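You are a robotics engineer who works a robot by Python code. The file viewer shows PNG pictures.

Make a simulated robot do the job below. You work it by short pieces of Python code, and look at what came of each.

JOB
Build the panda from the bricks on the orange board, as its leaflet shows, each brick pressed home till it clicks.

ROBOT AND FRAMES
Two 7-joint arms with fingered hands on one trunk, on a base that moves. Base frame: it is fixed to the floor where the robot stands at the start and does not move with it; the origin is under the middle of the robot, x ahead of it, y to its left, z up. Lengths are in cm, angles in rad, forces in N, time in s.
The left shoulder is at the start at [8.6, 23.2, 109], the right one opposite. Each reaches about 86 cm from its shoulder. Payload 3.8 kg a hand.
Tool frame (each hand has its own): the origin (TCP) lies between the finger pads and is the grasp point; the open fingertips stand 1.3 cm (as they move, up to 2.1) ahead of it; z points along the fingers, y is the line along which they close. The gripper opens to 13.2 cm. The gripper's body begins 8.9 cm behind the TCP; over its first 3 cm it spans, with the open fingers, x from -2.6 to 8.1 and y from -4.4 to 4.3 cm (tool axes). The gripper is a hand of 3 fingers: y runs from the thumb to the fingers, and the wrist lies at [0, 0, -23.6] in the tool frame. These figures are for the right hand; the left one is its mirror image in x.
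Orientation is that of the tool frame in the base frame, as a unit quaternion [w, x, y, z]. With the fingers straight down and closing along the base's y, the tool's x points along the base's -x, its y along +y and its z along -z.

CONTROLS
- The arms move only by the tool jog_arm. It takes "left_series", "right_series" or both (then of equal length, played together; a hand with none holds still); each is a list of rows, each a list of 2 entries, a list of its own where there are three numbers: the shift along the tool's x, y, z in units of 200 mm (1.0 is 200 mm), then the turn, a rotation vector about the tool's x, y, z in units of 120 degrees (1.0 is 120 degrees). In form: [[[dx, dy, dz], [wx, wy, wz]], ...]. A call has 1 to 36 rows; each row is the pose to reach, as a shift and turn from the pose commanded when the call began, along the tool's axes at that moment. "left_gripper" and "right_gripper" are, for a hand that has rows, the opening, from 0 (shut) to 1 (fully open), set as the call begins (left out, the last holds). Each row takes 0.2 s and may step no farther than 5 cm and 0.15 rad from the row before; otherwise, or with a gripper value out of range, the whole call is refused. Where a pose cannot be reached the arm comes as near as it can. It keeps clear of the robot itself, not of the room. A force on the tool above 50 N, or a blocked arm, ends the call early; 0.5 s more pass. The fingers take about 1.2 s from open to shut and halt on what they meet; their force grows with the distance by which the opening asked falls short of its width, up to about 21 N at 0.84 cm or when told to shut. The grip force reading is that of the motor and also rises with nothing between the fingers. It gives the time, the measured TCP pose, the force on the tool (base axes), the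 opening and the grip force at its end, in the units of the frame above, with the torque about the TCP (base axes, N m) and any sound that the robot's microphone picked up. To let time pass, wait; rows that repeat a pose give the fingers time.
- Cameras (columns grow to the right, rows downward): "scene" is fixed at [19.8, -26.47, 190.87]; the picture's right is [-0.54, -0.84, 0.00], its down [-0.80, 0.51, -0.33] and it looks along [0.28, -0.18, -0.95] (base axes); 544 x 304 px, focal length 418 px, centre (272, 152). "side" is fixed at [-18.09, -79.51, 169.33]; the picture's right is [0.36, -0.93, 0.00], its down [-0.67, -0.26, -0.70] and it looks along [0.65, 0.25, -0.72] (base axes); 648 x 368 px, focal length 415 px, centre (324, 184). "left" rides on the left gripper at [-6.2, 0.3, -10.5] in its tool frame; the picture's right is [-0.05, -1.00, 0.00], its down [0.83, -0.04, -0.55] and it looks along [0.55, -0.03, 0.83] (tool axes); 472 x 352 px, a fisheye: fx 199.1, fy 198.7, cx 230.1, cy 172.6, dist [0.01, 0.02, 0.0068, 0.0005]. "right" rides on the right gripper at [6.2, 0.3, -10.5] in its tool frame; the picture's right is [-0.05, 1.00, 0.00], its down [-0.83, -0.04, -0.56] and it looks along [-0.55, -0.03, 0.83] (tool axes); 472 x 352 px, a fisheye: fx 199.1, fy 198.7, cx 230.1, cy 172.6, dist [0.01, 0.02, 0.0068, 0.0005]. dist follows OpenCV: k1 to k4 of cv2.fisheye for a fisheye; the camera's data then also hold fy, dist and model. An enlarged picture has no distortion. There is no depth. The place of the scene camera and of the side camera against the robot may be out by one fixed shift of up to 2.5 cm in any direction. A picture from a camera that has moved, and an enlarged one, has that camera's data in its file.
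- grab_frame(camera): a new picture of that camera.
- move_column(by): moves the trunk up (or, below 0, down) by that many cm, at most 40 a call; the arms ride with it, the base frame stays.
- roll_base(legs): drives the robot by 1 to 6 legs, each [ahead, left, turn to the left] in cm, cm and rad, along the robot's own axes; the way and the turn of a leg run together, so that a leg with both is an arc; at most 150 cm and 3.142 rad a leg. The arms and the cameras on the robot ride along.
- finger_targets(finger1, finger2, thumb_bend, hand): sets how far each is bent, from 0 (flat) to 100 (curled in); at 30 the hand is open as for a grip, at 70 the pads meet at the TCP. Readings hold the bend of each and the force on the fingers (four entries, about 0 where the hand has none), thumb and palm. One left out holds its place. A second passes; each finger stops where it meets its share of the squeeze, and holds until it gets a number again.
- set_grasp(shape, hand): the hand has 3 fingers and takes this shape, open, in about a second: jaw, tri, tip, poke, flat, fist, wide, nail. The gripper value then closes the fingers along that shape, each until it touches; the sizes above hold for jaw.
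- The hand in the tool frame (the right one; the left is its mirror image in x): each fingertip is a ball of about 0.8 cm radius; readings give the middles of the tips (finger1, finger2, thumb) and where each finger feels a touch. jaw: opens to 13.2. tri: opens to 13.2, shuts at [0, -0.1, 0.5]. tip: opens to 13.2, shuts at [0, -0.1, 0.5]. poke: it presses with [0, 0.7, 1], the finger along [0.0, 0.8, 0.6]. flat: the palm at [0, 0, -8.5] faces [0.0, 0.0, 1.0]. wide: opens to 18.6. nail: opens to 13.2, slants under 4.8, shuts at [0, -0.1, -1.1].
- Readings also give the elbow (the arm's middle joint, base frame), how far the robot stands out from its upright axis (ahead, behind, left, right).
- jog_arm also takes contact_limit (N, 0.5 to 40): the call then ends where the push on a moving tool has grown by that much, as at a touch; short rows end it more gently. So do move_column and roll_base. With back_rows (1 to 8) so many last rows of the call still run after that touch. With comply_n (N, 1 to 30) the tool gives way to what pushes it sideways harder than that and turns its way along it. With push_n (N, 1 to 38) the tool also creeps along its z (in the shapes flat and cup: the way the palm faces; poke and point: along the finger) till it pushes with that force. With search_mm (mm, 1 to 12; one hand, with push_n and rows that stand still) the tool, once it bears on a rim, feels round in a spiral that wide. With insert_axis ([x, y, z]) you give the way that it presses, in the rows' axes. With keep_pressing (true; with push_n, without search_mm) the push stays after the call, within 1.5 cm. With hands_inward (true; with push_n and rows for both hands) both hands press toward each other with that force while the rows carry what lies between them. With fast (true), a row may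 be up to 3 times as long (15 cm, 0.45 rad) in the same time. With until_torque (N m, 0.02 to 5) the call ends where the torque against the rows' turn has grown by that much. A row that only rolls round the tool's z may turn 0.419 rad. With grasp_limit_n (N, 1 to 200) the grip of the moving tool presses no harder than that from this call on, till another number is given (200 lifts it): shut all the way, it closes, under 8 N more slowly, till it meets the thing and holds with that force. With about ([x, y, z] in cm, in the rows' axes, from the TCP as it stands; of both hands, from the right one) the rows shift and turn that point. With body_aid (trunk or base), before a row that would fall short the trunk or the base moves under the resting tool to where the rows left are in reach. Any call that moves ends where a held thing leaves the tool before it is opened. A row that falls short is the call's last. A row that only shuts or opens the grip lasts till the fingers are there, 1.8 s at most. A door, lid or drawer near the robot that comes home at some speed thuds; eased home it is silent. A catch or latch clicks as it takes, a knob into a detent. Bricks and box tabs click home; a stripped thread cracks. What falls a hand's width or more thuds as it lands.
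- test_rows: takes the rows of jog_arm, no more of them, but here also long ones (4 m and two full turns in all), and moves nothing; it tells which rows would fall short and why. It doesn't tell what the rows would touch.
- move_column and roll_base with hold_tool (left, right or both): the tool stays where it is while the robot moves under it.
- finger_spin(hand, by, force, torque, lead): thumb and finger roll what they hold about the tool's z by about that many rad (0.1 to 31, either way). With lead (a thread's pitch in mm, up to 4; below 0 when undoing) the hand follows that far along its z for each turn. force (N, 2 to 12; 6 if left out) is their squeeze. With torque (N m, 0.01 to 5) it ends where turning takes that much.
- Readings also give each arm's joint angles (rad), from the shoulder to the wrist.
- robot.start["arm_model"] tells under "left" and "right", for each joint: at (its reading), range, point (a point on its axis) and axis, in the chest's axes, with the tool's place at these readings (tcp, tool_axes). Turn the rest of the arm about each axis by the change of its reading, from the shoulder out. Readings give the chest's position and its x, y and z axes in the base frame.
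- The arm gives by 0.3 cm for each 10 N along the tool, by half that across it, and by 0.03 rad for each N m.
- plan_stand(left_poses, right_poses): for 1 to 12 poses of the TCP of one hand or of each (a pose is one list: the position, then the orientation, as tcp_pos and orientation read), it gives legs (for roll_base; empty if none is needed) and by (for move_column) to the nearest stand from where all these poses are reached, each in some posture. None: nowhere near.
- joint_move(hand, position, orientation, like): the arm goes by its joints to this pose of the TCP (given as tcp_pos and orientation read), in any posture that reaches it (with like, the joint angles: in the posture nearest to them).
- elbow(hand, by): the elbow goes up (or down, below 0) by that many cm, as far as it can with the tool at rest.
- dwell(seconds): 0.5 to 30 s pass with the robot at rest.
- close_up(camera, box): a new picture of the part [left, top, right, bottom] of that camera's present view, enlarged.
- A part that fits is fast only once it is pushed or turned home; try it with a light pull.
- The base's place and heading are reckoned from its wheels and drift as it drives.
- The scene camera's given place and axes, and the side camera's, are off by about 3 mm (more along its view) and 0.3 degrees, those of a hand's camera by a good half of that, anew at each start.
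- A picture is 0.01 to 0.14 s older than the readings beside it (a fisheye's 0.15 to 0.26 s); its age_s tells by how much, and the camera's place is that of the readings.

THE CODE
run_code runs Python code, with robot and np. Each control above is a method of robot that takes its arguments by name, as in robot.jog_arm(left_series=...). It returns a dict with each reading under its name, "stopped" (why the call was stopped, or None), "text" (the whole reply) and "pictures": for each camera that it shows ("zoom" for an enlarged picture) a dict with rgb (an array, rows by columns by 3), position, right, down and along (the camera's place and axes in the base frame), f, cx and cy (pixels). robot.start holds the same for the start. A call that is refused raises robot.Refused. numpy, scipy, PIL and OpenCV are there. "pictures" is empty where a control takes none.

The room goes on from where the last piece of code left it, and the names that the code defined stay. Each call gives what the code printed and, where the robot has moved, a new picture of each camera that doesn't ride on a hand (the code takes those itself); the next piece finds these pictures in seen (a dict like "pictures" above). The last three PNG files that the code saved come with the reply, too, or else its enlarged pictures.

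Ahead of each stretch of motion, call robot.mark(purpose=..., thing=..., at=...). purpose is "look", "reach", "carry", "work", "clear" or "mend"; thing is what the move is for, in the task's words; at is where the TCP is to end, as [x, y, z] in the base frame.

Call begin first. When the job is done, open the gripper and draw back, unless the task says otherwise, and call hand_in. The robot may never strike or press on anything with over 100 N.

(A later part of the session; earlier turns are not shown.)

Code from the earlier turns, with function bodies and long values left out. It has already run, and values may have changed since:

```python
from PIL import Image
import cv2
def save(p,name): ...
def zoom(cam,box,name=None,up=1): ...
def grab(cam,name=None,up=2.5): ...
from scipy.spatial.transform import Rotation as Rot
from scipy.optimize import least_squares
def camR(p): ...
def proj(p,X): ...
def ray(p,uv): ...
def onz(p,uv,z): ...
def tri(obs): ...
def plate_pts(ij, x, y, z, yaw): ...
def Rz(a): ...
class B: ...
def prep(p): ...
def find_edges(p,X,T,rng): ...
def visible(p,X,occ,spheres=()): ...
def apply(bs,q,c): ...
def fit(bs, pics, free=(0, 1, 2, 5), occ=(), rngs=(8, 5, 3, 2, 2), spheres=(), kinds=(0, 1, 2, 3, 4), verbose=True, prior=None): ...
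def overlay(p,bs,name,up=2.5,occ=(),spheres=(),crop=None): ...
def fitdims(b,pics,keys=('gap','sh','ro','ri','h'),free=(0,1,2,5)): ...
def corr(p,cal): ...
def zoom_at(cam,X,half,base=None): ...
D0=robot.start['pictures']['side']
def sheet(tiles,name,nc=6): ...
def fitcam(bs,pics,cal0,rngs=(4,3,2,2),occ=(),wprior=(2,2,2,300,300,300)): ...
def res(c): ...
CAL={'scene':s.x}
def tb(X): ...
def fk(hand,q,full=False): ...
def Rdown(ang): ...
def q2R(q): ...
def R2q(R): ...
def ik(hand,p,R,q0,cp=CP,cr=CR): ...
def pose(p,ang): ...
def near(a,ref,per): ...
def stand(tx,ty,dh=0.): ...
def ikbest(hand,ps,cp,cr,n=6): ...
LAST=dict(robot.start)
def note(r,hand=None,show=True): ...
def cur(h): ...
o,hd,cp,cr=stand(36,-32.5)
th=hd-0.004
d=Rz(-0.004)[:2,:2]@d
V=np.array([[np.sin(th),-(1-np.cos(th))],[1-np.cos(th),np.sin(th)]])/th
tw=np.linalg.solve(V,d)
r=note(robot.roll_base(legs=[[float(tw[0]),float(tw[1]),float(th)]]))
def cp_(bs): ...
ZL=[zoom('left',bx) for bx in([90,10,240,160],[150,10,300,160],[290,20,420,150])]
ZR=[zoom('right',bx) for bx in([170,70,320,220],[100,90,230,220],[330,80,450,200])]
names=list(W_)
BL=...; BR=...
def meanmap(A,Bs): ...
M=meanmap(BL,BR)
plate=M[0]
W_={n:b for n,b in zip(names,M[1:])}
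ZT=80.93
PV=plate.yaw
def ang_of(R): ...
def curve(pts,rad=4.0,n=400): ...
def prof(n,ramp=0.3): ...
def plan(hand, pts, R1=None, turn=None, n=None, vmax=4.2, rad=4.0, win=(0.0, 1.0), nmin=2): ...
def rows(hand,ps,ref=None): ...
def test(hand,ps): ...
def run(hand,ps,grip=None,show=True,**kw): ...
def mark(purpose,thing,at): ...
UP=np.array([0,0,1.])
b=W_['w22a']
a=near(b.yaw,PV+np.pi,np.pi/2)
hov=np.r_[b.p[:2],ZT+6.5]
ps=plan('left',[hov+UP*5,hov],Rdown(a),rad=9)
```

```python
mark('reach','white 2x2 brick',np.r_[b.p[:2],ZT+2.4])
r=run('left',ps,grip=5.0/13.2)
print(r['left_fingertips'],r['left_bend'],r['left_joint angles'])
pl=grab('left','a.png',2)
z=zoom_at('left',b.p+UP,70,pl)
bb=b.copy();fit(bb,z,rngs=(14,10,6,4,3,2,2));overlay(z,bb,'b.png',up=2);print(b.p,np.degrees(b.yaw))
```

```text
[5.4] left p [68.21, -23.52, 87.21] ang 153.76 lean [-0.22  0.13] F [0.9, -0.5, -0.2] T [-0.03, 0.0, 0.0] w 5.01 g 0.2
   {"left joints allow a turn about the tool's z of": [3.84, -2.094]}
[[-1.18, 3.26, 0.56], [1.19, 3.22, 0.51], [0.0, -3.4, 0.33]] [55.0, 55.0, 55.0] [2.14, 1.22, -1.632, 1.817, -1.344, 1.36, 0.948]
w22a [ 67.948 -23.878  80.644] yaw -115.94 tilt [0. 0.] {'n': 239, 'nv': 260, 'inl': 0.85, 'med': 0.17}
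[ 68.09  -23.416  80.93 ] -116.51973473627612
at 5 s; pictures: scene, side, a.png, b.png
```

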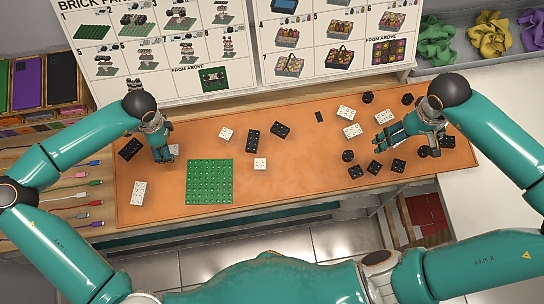

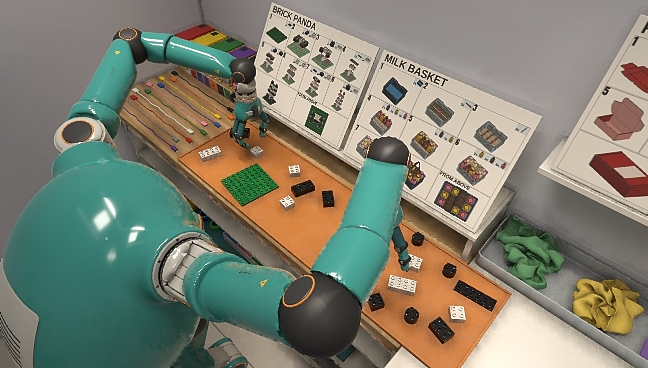

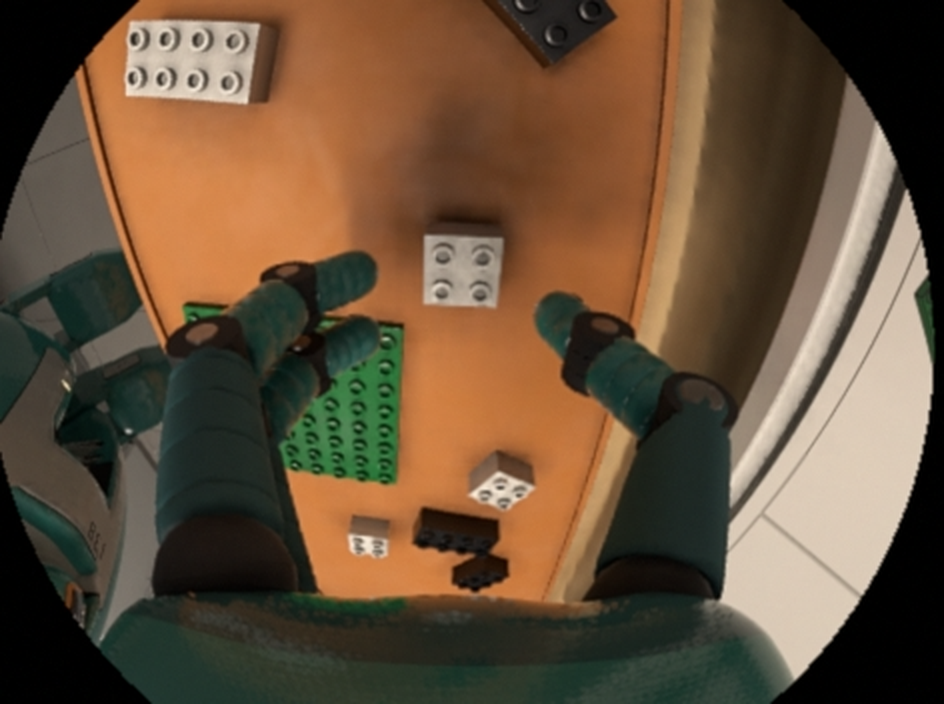

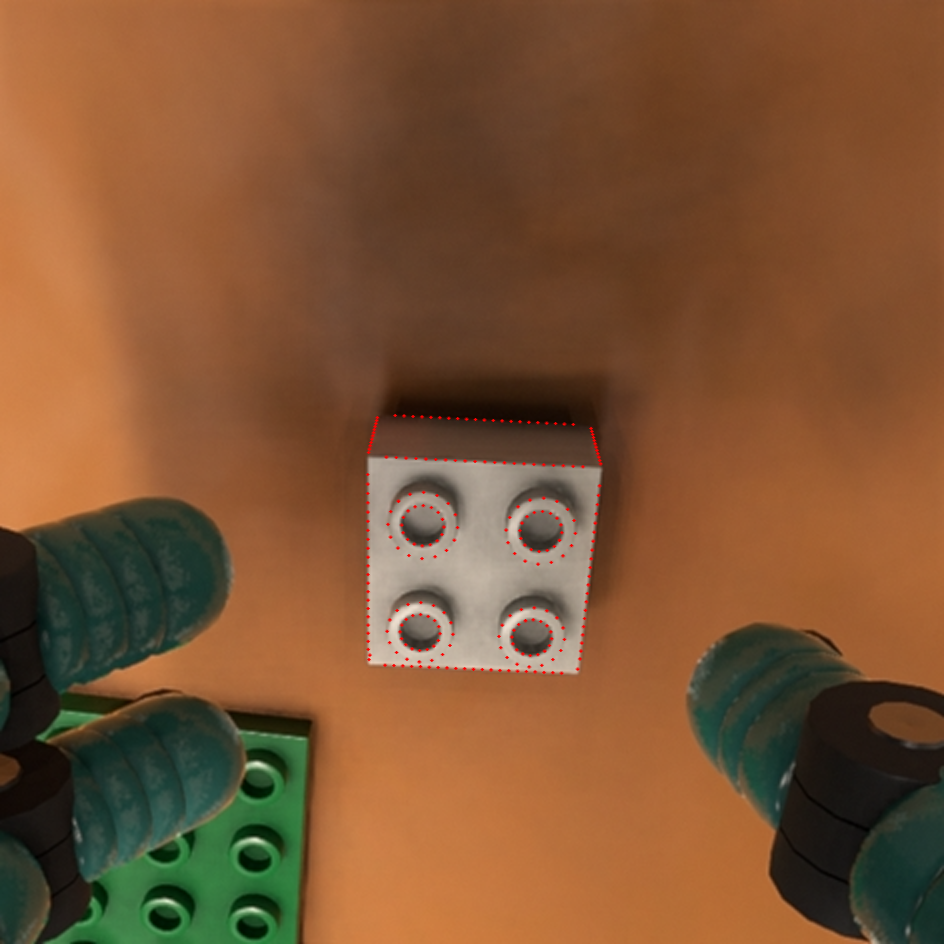

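```python
HC={'left':np.zeros(6),'right':np.zeros(6)}
def hcorr(p,c):
    Rc=camR(p).T  # columns: right, down, along
    q=dict(p);q['position']=np.array(p['position'])+Rc@c[:3];R=Rc@Rot.from_rotvec(c[3:]).as_matrix()
    q['right'],q['down'],q['along']=R.T;return q
def campose(bs,pics,init=None,rngs=(8,5,3,2,2),occ=(),spheres=()):
    # pose of the camera against the fixed map bs, from several enlargements of one view
    c=np.zeros(6) if init is None else np.array(init,float)
    for p in pics: prep(p)
    for rng in rngs:
        data=[]
        for p0 in pics:
            p=hcorr(p0,c)
            for b in bs:
                l=b.samples();X=l[0]@b.R.T+b.p;T=l[1]@b.R.T
                uv=proj(p,X);H,W=p['rgb'].shape[:2];v=(uv[:,0]>3)&(uv[:,0]<W-3)&(uv[:,1]>3)&(uv[:,1]<H-3)&((X-p['position'])@p['along']>1)
                if v.sum()<20: continue
                v&=visible(p,X,[b]+[o for o in occ if o is not b],spheres)
                if v.sum()<20: continue
                e,n,st_,ok=find_edges(p,X[v],T[v],rng);data.append((p0,X[v][ok],e[ok],n[ok]))
        def res(c): return np.concatenate([((proj(hcorr(p,c),x)-e)*n).sum(1) for p,x,e,n in data])
        s=least_squares(res,c,loss='cauchy',f_scale=max(0.4,rng/5),x_scale=[1,1,1,.05,.05,.05]);c=s.x
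    print('cam',c[:3],np.degrees(c[3:]),len(s.fun),np.median(np.abs(s.fun)).round(2))
    return c
MAPL=cp_(BL)   # map as the left camera saw it
VL=[]
allb=MAPL
c0=campose(allb,ZL,rngs=(3,2,2));VL.append((ZL[0],hcorr(ZL[0],c0)))
Z2=[z,zoom('left',[170,130,310,300]),zoom('left',[50,0,160,80]),zoom('left',[80,140,220,260])]
near_=[x for x in MAPL if x.name in('plate','w22a','w24a','k24a','w22b','k24b','w22c','k23a')]
tmp=[x for x in MAPL if x.name=='w22a'][0]
init=np.r_[camR(z)@(tmp.p-bb.p),0,0,0]
c1=campose(near_,Z2,init,rngs=(6,4,3,2,2));VL.append((z,hcorr(z,c1)))
def handeye(V,zfix=None,prior=(0.2,0.003)):
    def res(x):
        c=x[:6];Rm=Rz(x[9]);cm=np.array([55,-40,81.]);out=[]
        for g,m in V:
            a=hcorr(g,c);pm=Rm@(m['position']-cm)+cm+x[6:9];Rmc=Rm@camR(m).T
            # compare at the table, 15 cm along the view
            out+=list((a['position']+14*a['along']-pm-14*Rmc[:,2])/0.04)+list(Rot.from_matrix(camR(a)@Rmc).as_rotvec()/0.002)
        out+=list(c[:3]/prior[0])+list(c[3:]/prior[1])
        if zfix is not None: out.append((x[8]-zfix[0])/zfix[1])
        return np.array(out)
    s=least_squares(res,np.zeros(10));print('mount',s.x[:3],np.degrees(s.x[3:6]),'map',s.x[6:9],np.degrees(s.x[9]),'res',s.fun[:6*len(V)].reshape(-1,6).round(1));return s.x
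x=handeye(VL)
def tips(hand):
    p,R=cur(hand);return np.array(LAST[hand+'_fingertips'])@R.T+p
def drawtips(im,p,hand,up,r=0.8):
    for c in tips(hand):
        d=c-p['position'];D=np.linalg.norm(d);d/=D;e1=np.cross(d,[0,0,1.]);e1/=np.linalg.norm(e1);e2=np.cross(d,e1)
        t=np.linspace(0,2*np.pi,50)[:,None];X=c-d*r*r/D+r*np.sqrt(1-r*r/D/D)*(np.cos(t)*e1+np.sin(t)*e2)
        for u in proj(p,X)*up-0.5: cv2.circle(im,(int(u[0]*16),int(u[1]*16)),16,(255,255,0),-1,cv2.LINE_AA,4)
    return im
zt=zoom('left',[150,90,310,230])
im=cv2.resize(zt['rgb'],None,fx=2.5,fy=2.5,interpolation=cv2.INTER_CUBIC)
Image.fromarray(drawtips(im.copy(),zt,'left',2.5)).save('a.png')
Image.fromarray(drawtips(im.copy(),hcorr(zt,x[:6]),'left',2.5)).save('b.png')
```

```text
cam [ 0.098 -0.    -0.031] [-0.023 -0.117 -0.072] 9999 0.3
cam [ 0.182 -0.29  -0.295] [ 0.028 -0.229  0.793] 5354 0.38
mount [ 0.242 -0.235 -0.157] [0.009 0.034 0.043] map [ 0.167 -0.236 -0.056] 0.36989448030675404 res [[ 0.1  0.3  0.7 -0.3  0.5 -3.7]
 [-0.1 -0.3 -0.7  0.2 -0.5  3.9]]
at 5 s; pictures: a.png, b.png
```

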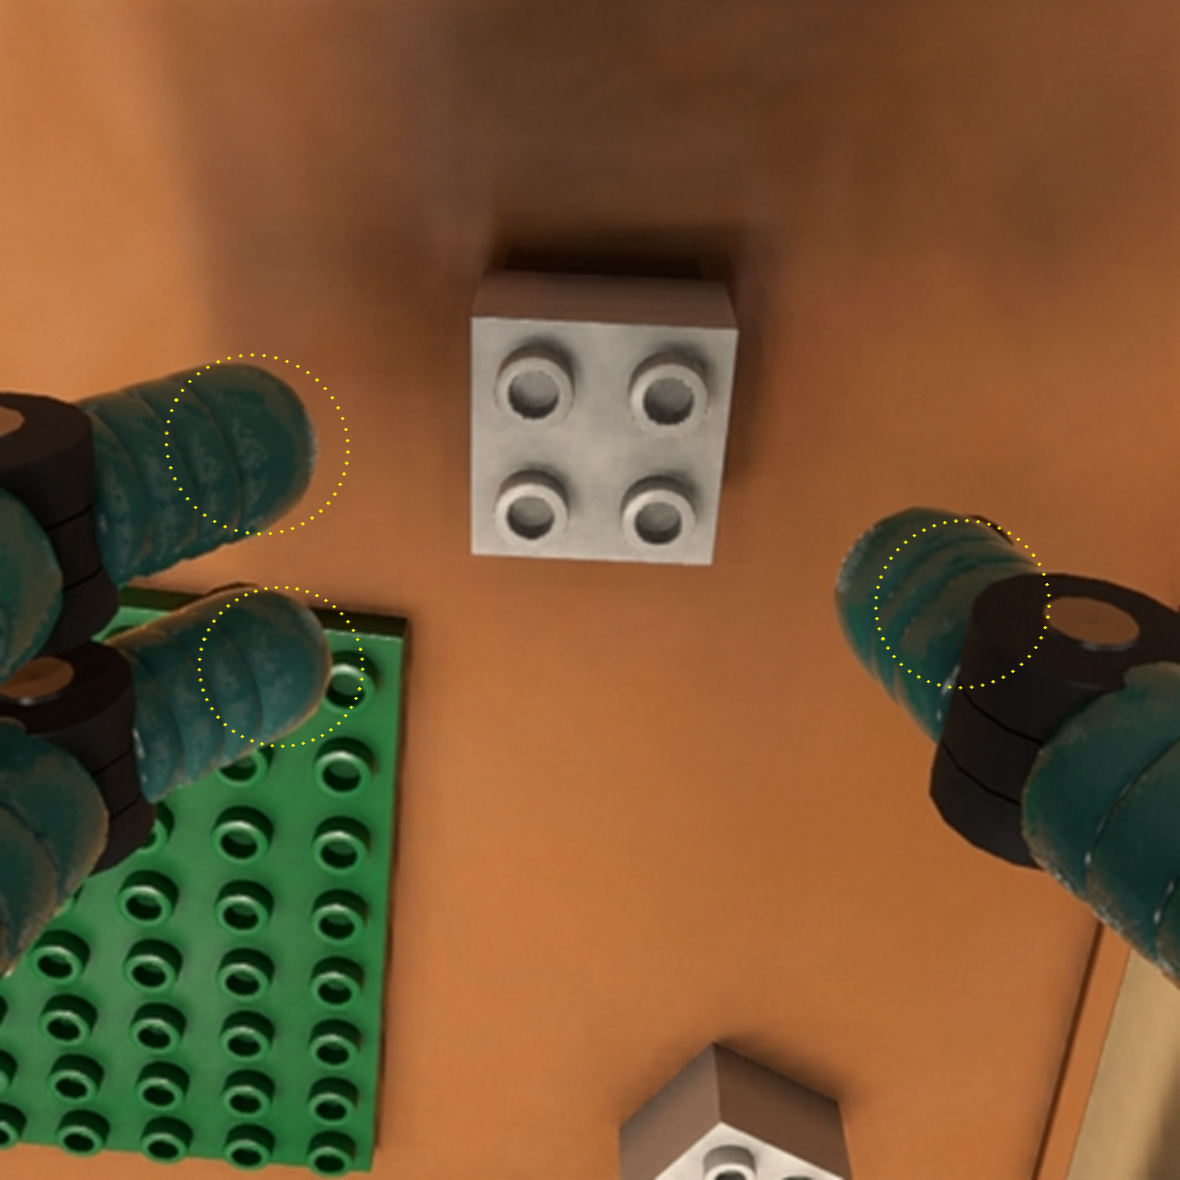

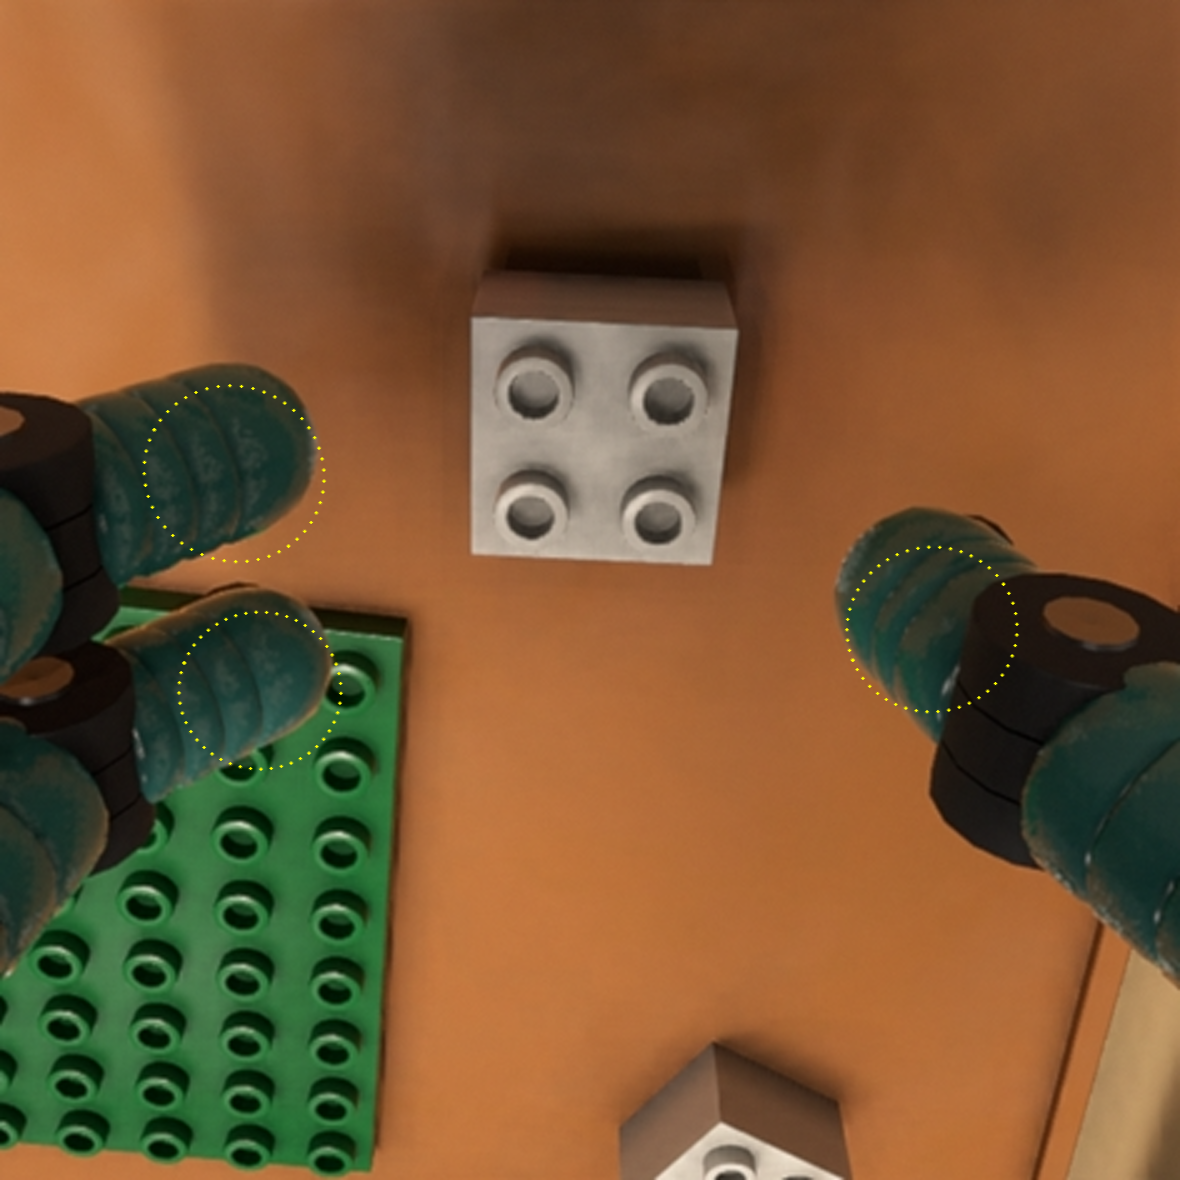

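```python
HC['left']=np.array([0.28,0.0,-0.24,0,0,0])
def hz(hand,X,half):
    base=robot.grab_frame(camera=hand)['pictures'][hand]
    return hcorr(zoom_at(hand,X,half,hcorr(base,HC[hand])),HC[hand])
bb=b.copy();zc=hcorr(z,HC['left']);fit(bb,zc,rngs=(14,10,6,4,3,2,2))
tmp=[x for x in cp_(near_)];fit(tmp,[hcorr(q,HC['left']) for q in Z2],rngs=(14,10,6,4,3,2,2))
ZT=80.88
a=near(bb.yaw,a,np.pi/2);R1=Rdown(a)
tgt=np.r_[bb.p[:2],ZT+1.88]+R1[:,1]*0.05
ps=plan('left',[tgt+UP*2.2,tgt],R1,n=5,rad=2)
r=run('left',ps)
r=run('left',[cur('left')],grip=0)
print(r['text'])
```

```text
w22a [ 68.259 -23.866  80.842] yaw -115.94 tilt [0. 0.] {'n': 239, 'nv': 260, 'inl': 0.85, 'med': 0.17}
plate [ 55.463 -28.257  80.868] yaw -30.63 tilt [0. 0.] {'n': 5357, 'nv': 6859, 'inl': 0.61, 'med': 0.34}
[7.0] left p [68.06, -23.89, 82.74] ang 153.76 lean [-0.04 -0.16] F [-0.1, 0.7, 0.6] T [0.01, -0.01, 0.02] w 5.01 g 0.1
   {"left joints allow a turn about the tool's z of": [3.84, -2.094]}
[8.7] left p [67.98, -23.79, 83.1] ang 153.76 lean [-0.04 -0.16] F [-2.9, 1.1, 7.9] T [0.05, 0.09, 0.01] w 1.8 g 10.8
   {'left_mean force': [-0.11, 0.24, 1.65], 'right_mean force': [0.0, -0.02, -0.14], "left joints allow a turn about the tool's z of": [3.84, -2.094]}
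time_s: 8.7
left_tcp_pos: [67.98, -23.79, 83.1]
left_orientation: [-0.001, -0.528, 0.849, -0.001]
left_contact_force: [-2.9, 1.1, 7.9]
left_mean force: [-0.11, 0.24, 1.65]
left_wrist_torque: [0.05, 0.09, 0.01]
left_width: 1.8
left_grip_force: 10.8
left_shape: jaw
left_bend: [62.0, 62.0, 65.0]
left_finger forces: [0.0, 0.0, 0.0, 0.1, 0.1, 0.0]
left_fingertips: [[-1.15, 2.15, 0.55], [1.18, 2.1, 0.56], [-0.03, -2.04, 0.5]]
left_joint angles: [2.065, 1.187, -1.653, 1.819, -1.417, 1.283, 0.972]
left_elbow: [60.96, 4.21, 114.05]
right_tcp_pos: [32.9, -71.94, 101.05]
right_orientation: [0.0, 0.194, 0.981, 0.0]
right_contact_force: [0.2, -0.1, -0.1]
right_mean force: [0.0, -0.02, -0.14]
right_wrist_torque: [0.0, 0.02, 0.0]
right_width: 13.17
right_grip_force: 0.1
right_shape: jaw
right_bend: [30.0, 30.0, 30.0]
right_finger forces: [0.1, 0.0, 0.0, 0.0, 0.0, 0.0]
right_fingertips: [[1.29, 7.41, 0.52], [-1.18, 7.4, 0.5], [0.01, -7.49, 0.36]]
right_joint angles: [0.876, 2.258, -0.25, 2.037, -0.923, 1.47, 2.035]
right_elbow: [3.11, -71.57, 125.7]
left joints allow a turn about the tool's z of: [3.84, -2.094]
trunk travel left (down, up): [-37.5, 10.7]
robot x, y, heading: [13.38, -21.82, -0.391]
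stands out: [57.5, 28.0, 49.9, 57.9]
chest position: [17.1, -23.53, 107.62]
chest axes: [[0.8268, -0.3406, -0.4476], [0.3809, 0.9246, 0.0001], [0.4138, -0.1706, 0.8942]]
at 9 s; pictures: scene, side
```

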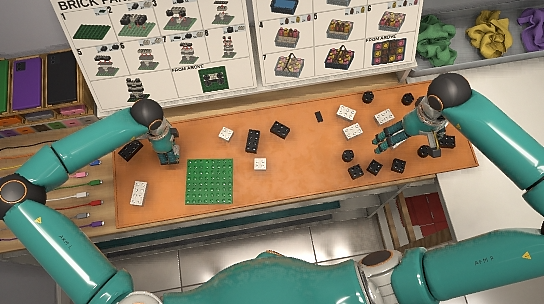

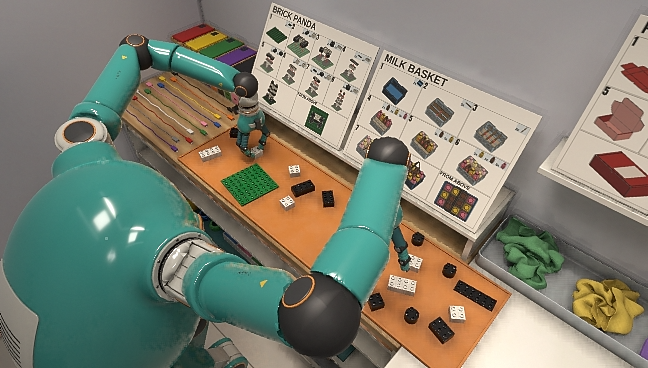

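```python
z=hz('left',cur('left')[0]-UP*0.5,65)
im=cv2.resize(z['rgb'],None,fx=2.5,fy=2.5,interpolation=cv2.INTER_CUBIC)
Image.fromarray(drawtips(im.copy(),z,'left',2.5)).save('a.png')
zz=zoom_at('side',bb.p+UP*2,40,corr(D0,CAL['side']));Image.fromarray(cv2.resize(zz['rgb'],None,fx=2,fy=2,interpolation=cv2.INTER_CUBIC)).save('b.png')
rr=robot.grab_frame(camera='left');print(rr['text'])
b2=bb.copy();fit(b2,z,rngs=(14,10,6,4,3,2,2),free=range(6),spheres=[(c,0.9) for c in tips('left')])
overlay(z,b2,'c.png',up=2)
```

```text
taken
w22a [ 68.037 -23.836  80.883] yaw -116.47 tilt [0.2   0.068] {'n': 219, 'nv': 229, 'inl': 0.8, 'med': 0.25}
at 9 s; pictures: a.png, b.png, c.png
```

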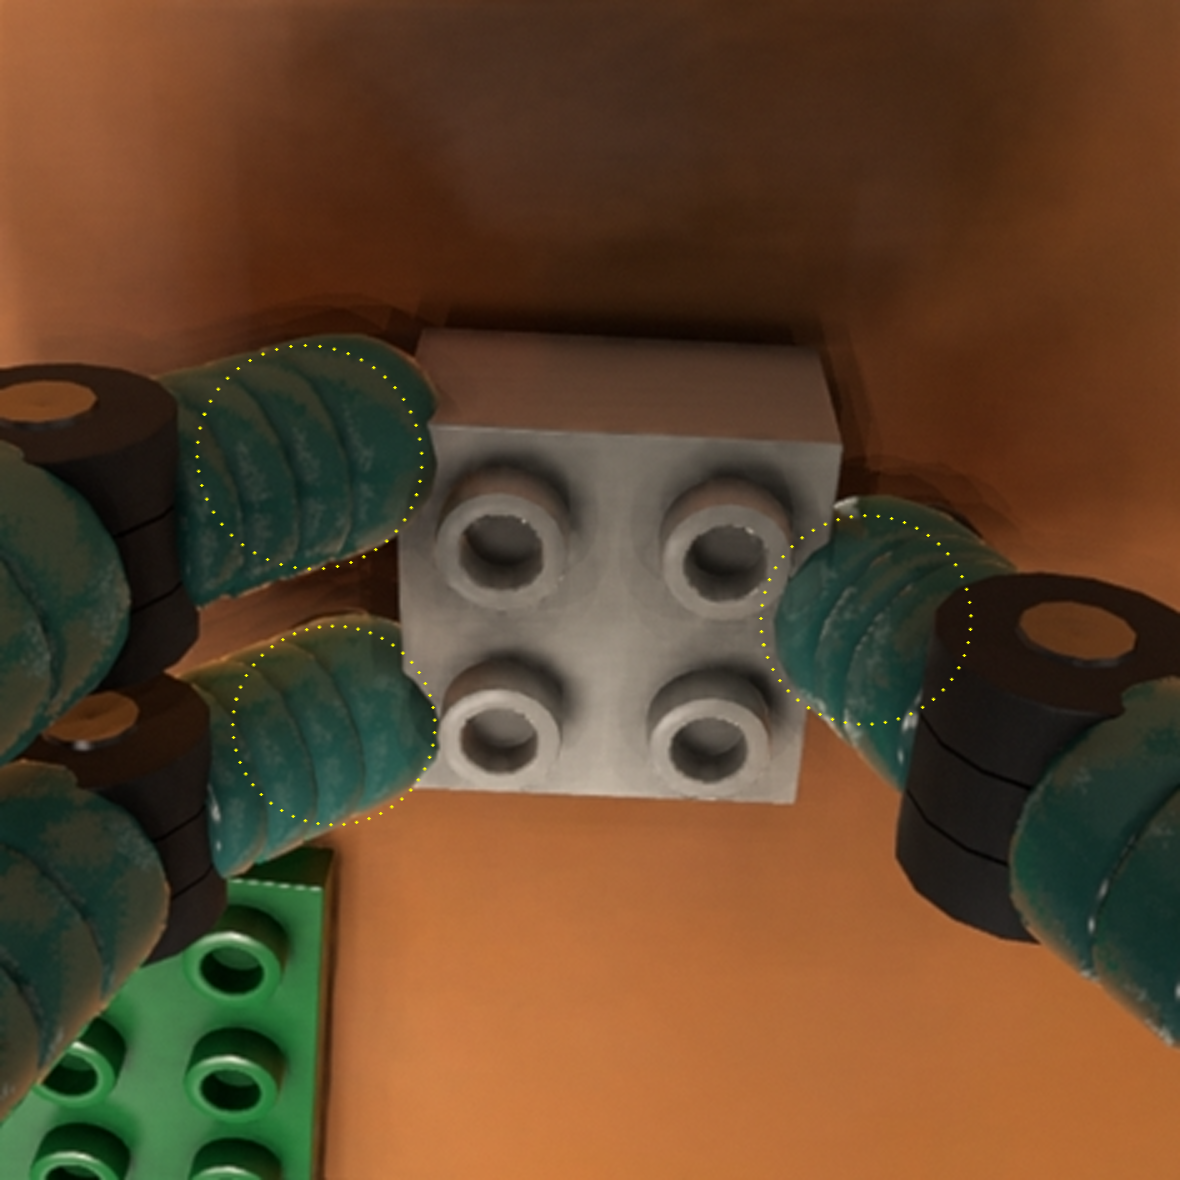

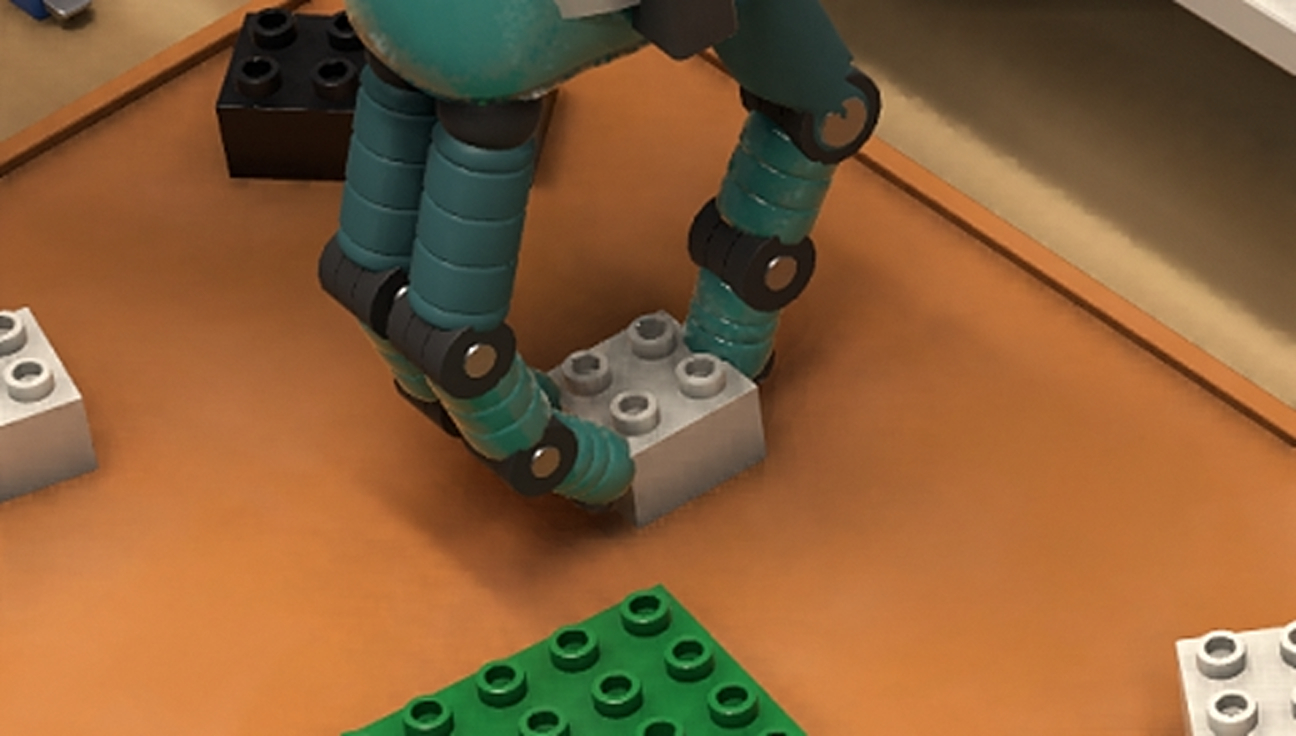

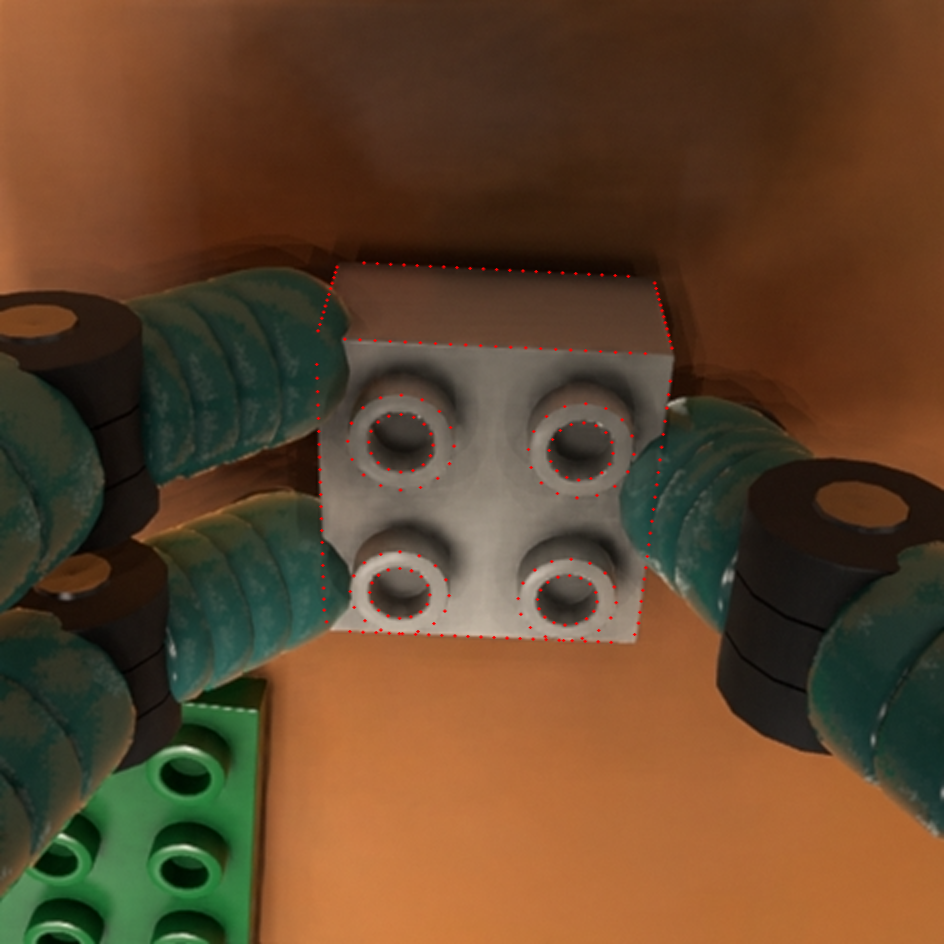

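```python
r=note(robot.dwell(seconds=0.5),'left')
print('\n'.join(l for l in r['text'].split('\n') if not l.startswith('right')))
```

```text
[9.2] left p [68.1, -23.77, 82.84] ang 153.76 lean [-0.19 -0.12] F [-0.3, 0.6, 2.0] T [0.03, 0.07, 0.01] w 1.87 g 21.1
   {'left_mean force': [-0.75, 0.82, 1.57], 'right_mean force': [0.15, -0.14, 0.02]}
time_s: 9.2
left_tcp_pos: [68.1, -23.77, 82.84]
left_orientation: [-0.002, -0.528, 0.849, 0.0]
left_contact_force: [-0.3, 0.6, 2.0]
left_mean force: [-0.75, 0.82, 1.57]
left_wrist_torque: [0.03, 0.07, 0.01]
left_width: 1.87
left_grip_force: 21.1
left_shape: jaw
left_bend: [63.0, 63.0, 65.0]
left_finger forces: [0.1, 0.1, 0.0, 0.0, 0.0, 0.1]
left_fingertips: [[-1.14, 1.95, 0.58], [1.2, 2.04, 0.47], [-0.01, -1.55, 0.43]]
left_joint angles: [2.063, 1.185, -1.653, 1.819, -1.419, 1.281, 0.972]
left_elbow: [61.36, 4.08, 114.3]
trunk travel left (down, up): [-37.5, 10.7]
robot x, y, heading: [13.38, -21.83, -0.391]
stands out: [57.4, 28.0, 49.9, 57.9]
chest position: [17.13, -23.54, 107.61]
chest axes: [[0.8266, -0.3406, -0.448], [0.381, 0.9246, 0.0], [0.4142, -0.1707, 0.894]]
at 9 s; pictures: scene, side
```

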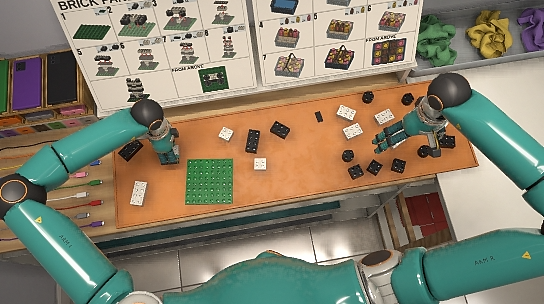

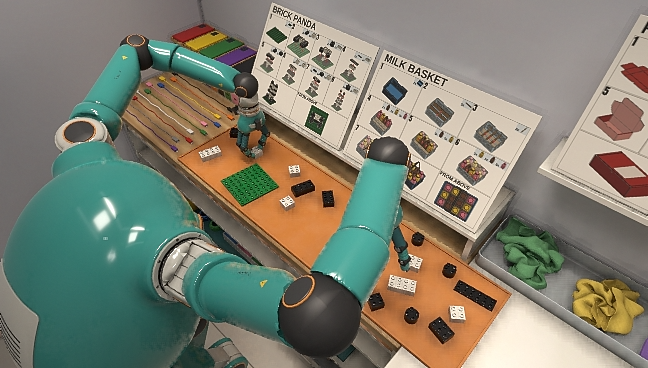

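```python
z=hz('left',cur('left')[0]-UP*0.5,65)
im=cv2.resize(z['rgb'],None,fx=2.5,fy=2.5,interpolation=cv2.INTER_CUBIC)
Image.fromarray(drawtips(im.copy(),z,'left',2.5)).save('a.png')
zz=zoom_at('side',bb.p+UP*2,40,corr(D0,CAL['side']));Image.fromarray(cv2.resize(zz['rgb'],None,fx=2,fy=2,interpolation=cv2.INTER_CUBIC)).save('b.png')
fit(b2,z,rngs=(14,10,6,4,3,2,2),free=range(6),spheres=[(c,0.9) for c in tips('left')])
overlay(z,b2,'c.png',up=2)
print((tips('left')-b2.p)@b2.R)
```

```text
w22a [ 68.006 -23.87   80.963] yaw -116.38 tilt [-0.873  0.616] {'n': 209, 'nv': 221, 'inl': 0.81, 'med': 0.23}
[[-1.261 -1.89   1.335]
 [ 1.079 -1.972  1.448]
 [-0.139  1.615  1.414]]
at 9 s; pictures: a.png, b.png, c.png
```

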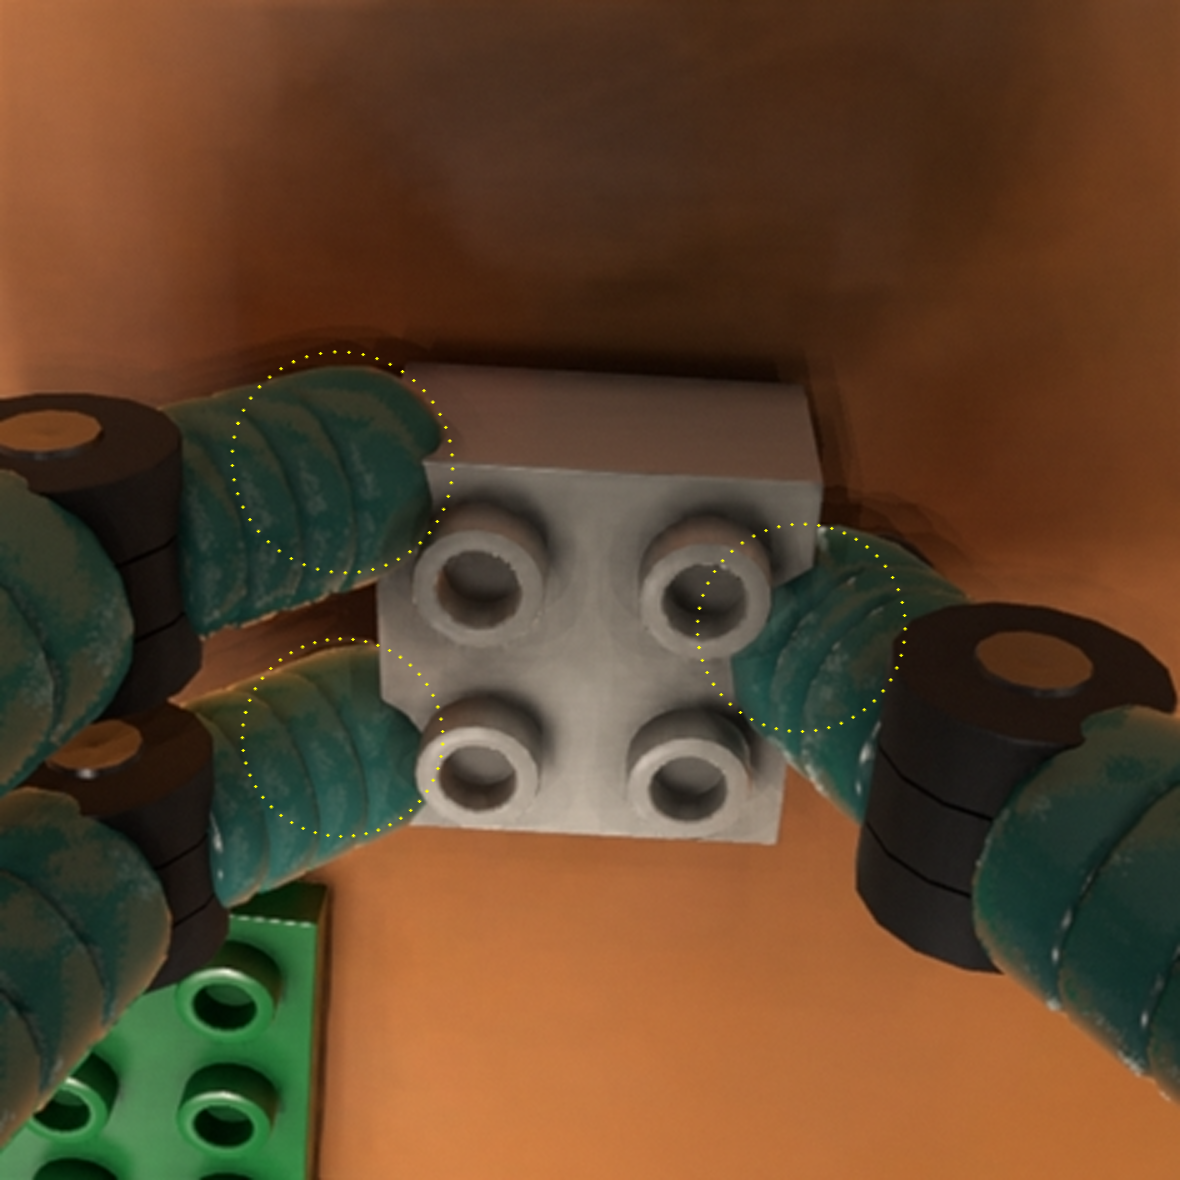

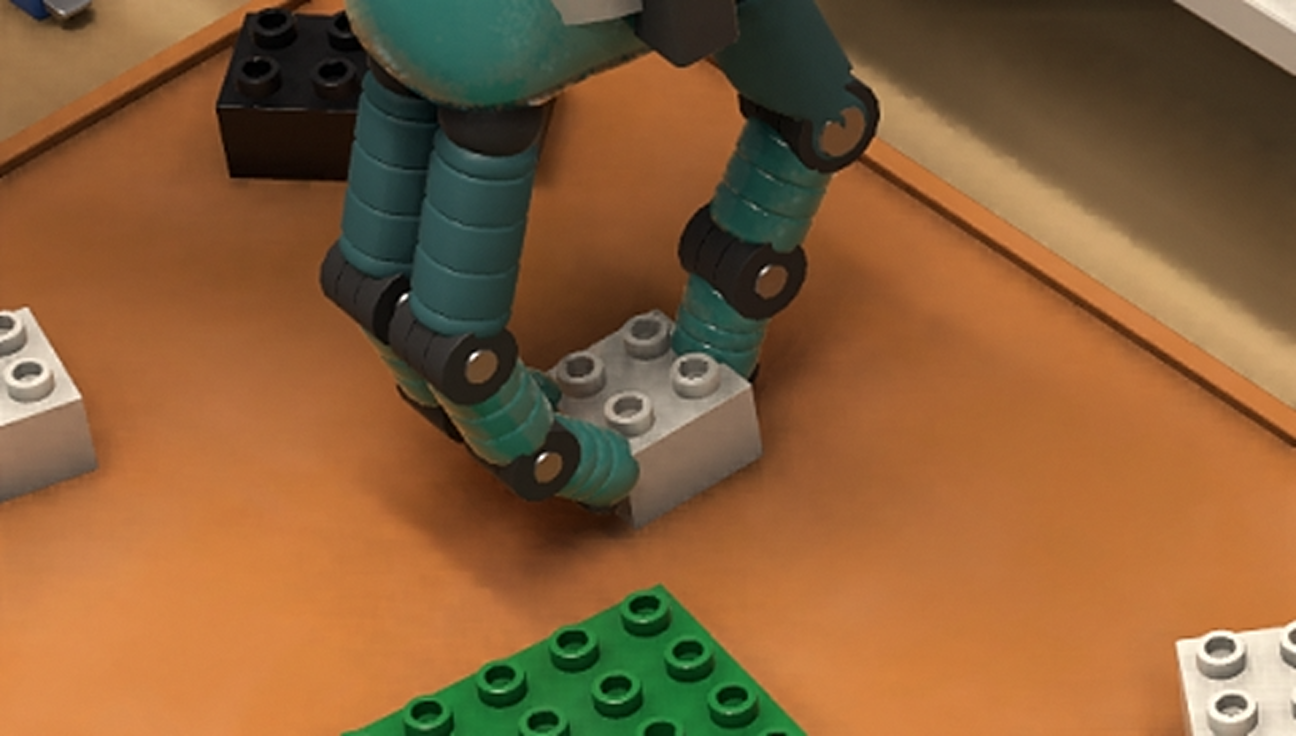

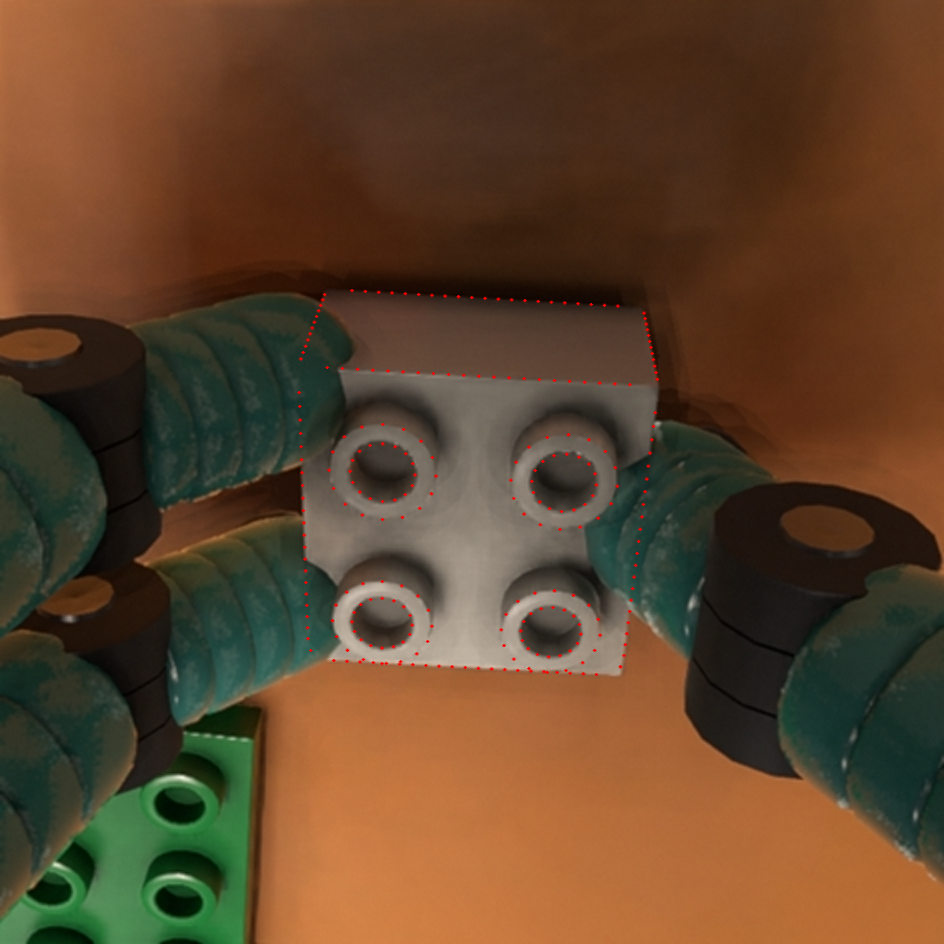

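```python
p,R=cur('left')
mark('carry','white 2x2 brick',np.r_[plate.p[:2]+1.6*np.array([np.cos(PV),np.sin(PV)]),ZT+2.5])
r=run('left',[(p+UP*0.1,R),(p+UP*0.4,R),(p+UP*0.9,R),(p+UP*1.5,R)],grip=0,grasp_limit_n=8)
def lines(r,h): print('\n'.join(l for l in r['text'].split('\n') if not l.startswith('right' if h=='left' else 'left') and not l.startswith(('trunk','stands','chest'))))
lines(r,'left')
z=hz('left',cur('left')[0]-UP*0.5,65)
b2.p+=UP*1.5
fit(b2,z,rngs=(14,10,6,4,3,2,2),free=range(6),spheres=[(c,0.9) for c in tips('left')])
Image.fromarray(drawtips(overlay(z,b2,None,up=2),z,'left',2)).save('a.png')
print((tips('left')-b2.p)@b2.R)
```

```text
[10.5] left p [68.06, -23.91, 84.32] ang 153.76 lean [ 0.02 -0.26] F [-0.6, -0.3, -0.4] T [0.0, 0.0, 0.01] w 1.93 g 7.9
   {'left_touch': [[-1.19, 1.78, 0.46], [1.21, 1.79, 0.51], [0.05, -1.41, 0.42]], "left joints allow a turn about the tool's z of": [3.84, -2.094]}
time_s: 10.5
left_tcp_pos: [68.06, -23.91, 84.32]
left_orientation: [-0.001, -0.528, 0.849, -0.002]
left_contact_force: [-0.6, -0.3, -0.4]
left_wrist_torque: [0.0, 0.0, 0.01]
left_width: 1.93
left_grip_force: 7.9
left_shape: jaw
left_bend: [63.0, 63.0, 66.0]
left_finger forces: [4.8, 4.8, 0.0, 0.1, 9.7, 0.0]
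left_fingertips: [[-1.14, 1.95, 0.58], [1.2, 2.04, 0.47], [-0.05, -1.65, 0.4]]
left_touch: [[-1.19, 1.78, 0.46], [1.21, 1.79, 0.51], [0.05, -1.41, 0.42]]
left_joint angles: [2.084, 1.196, -1.639, 1.82, -1.398, 1.307, 0.967]
left_elbow: [60.72, 4.42, 115.27]
left joints allow a turn about the tool's z of: [3.84, -2.094]
robot x, y, heading: [13.38, -21.83, -0.391]
w22a [ 68.04  -23.876  82.428] yaw -116.44 tilt [-1.319  0.935] {'n': 213, 'nv': 223, 'inl': 0.79, 'med': 0.24}
[[-1.104 -1.882  1.361]
 [ 1.236 -1.961  1.472]
 [-0.026  1.725  1.449]]
at 11 s; pictures: scene, side, a.png
```

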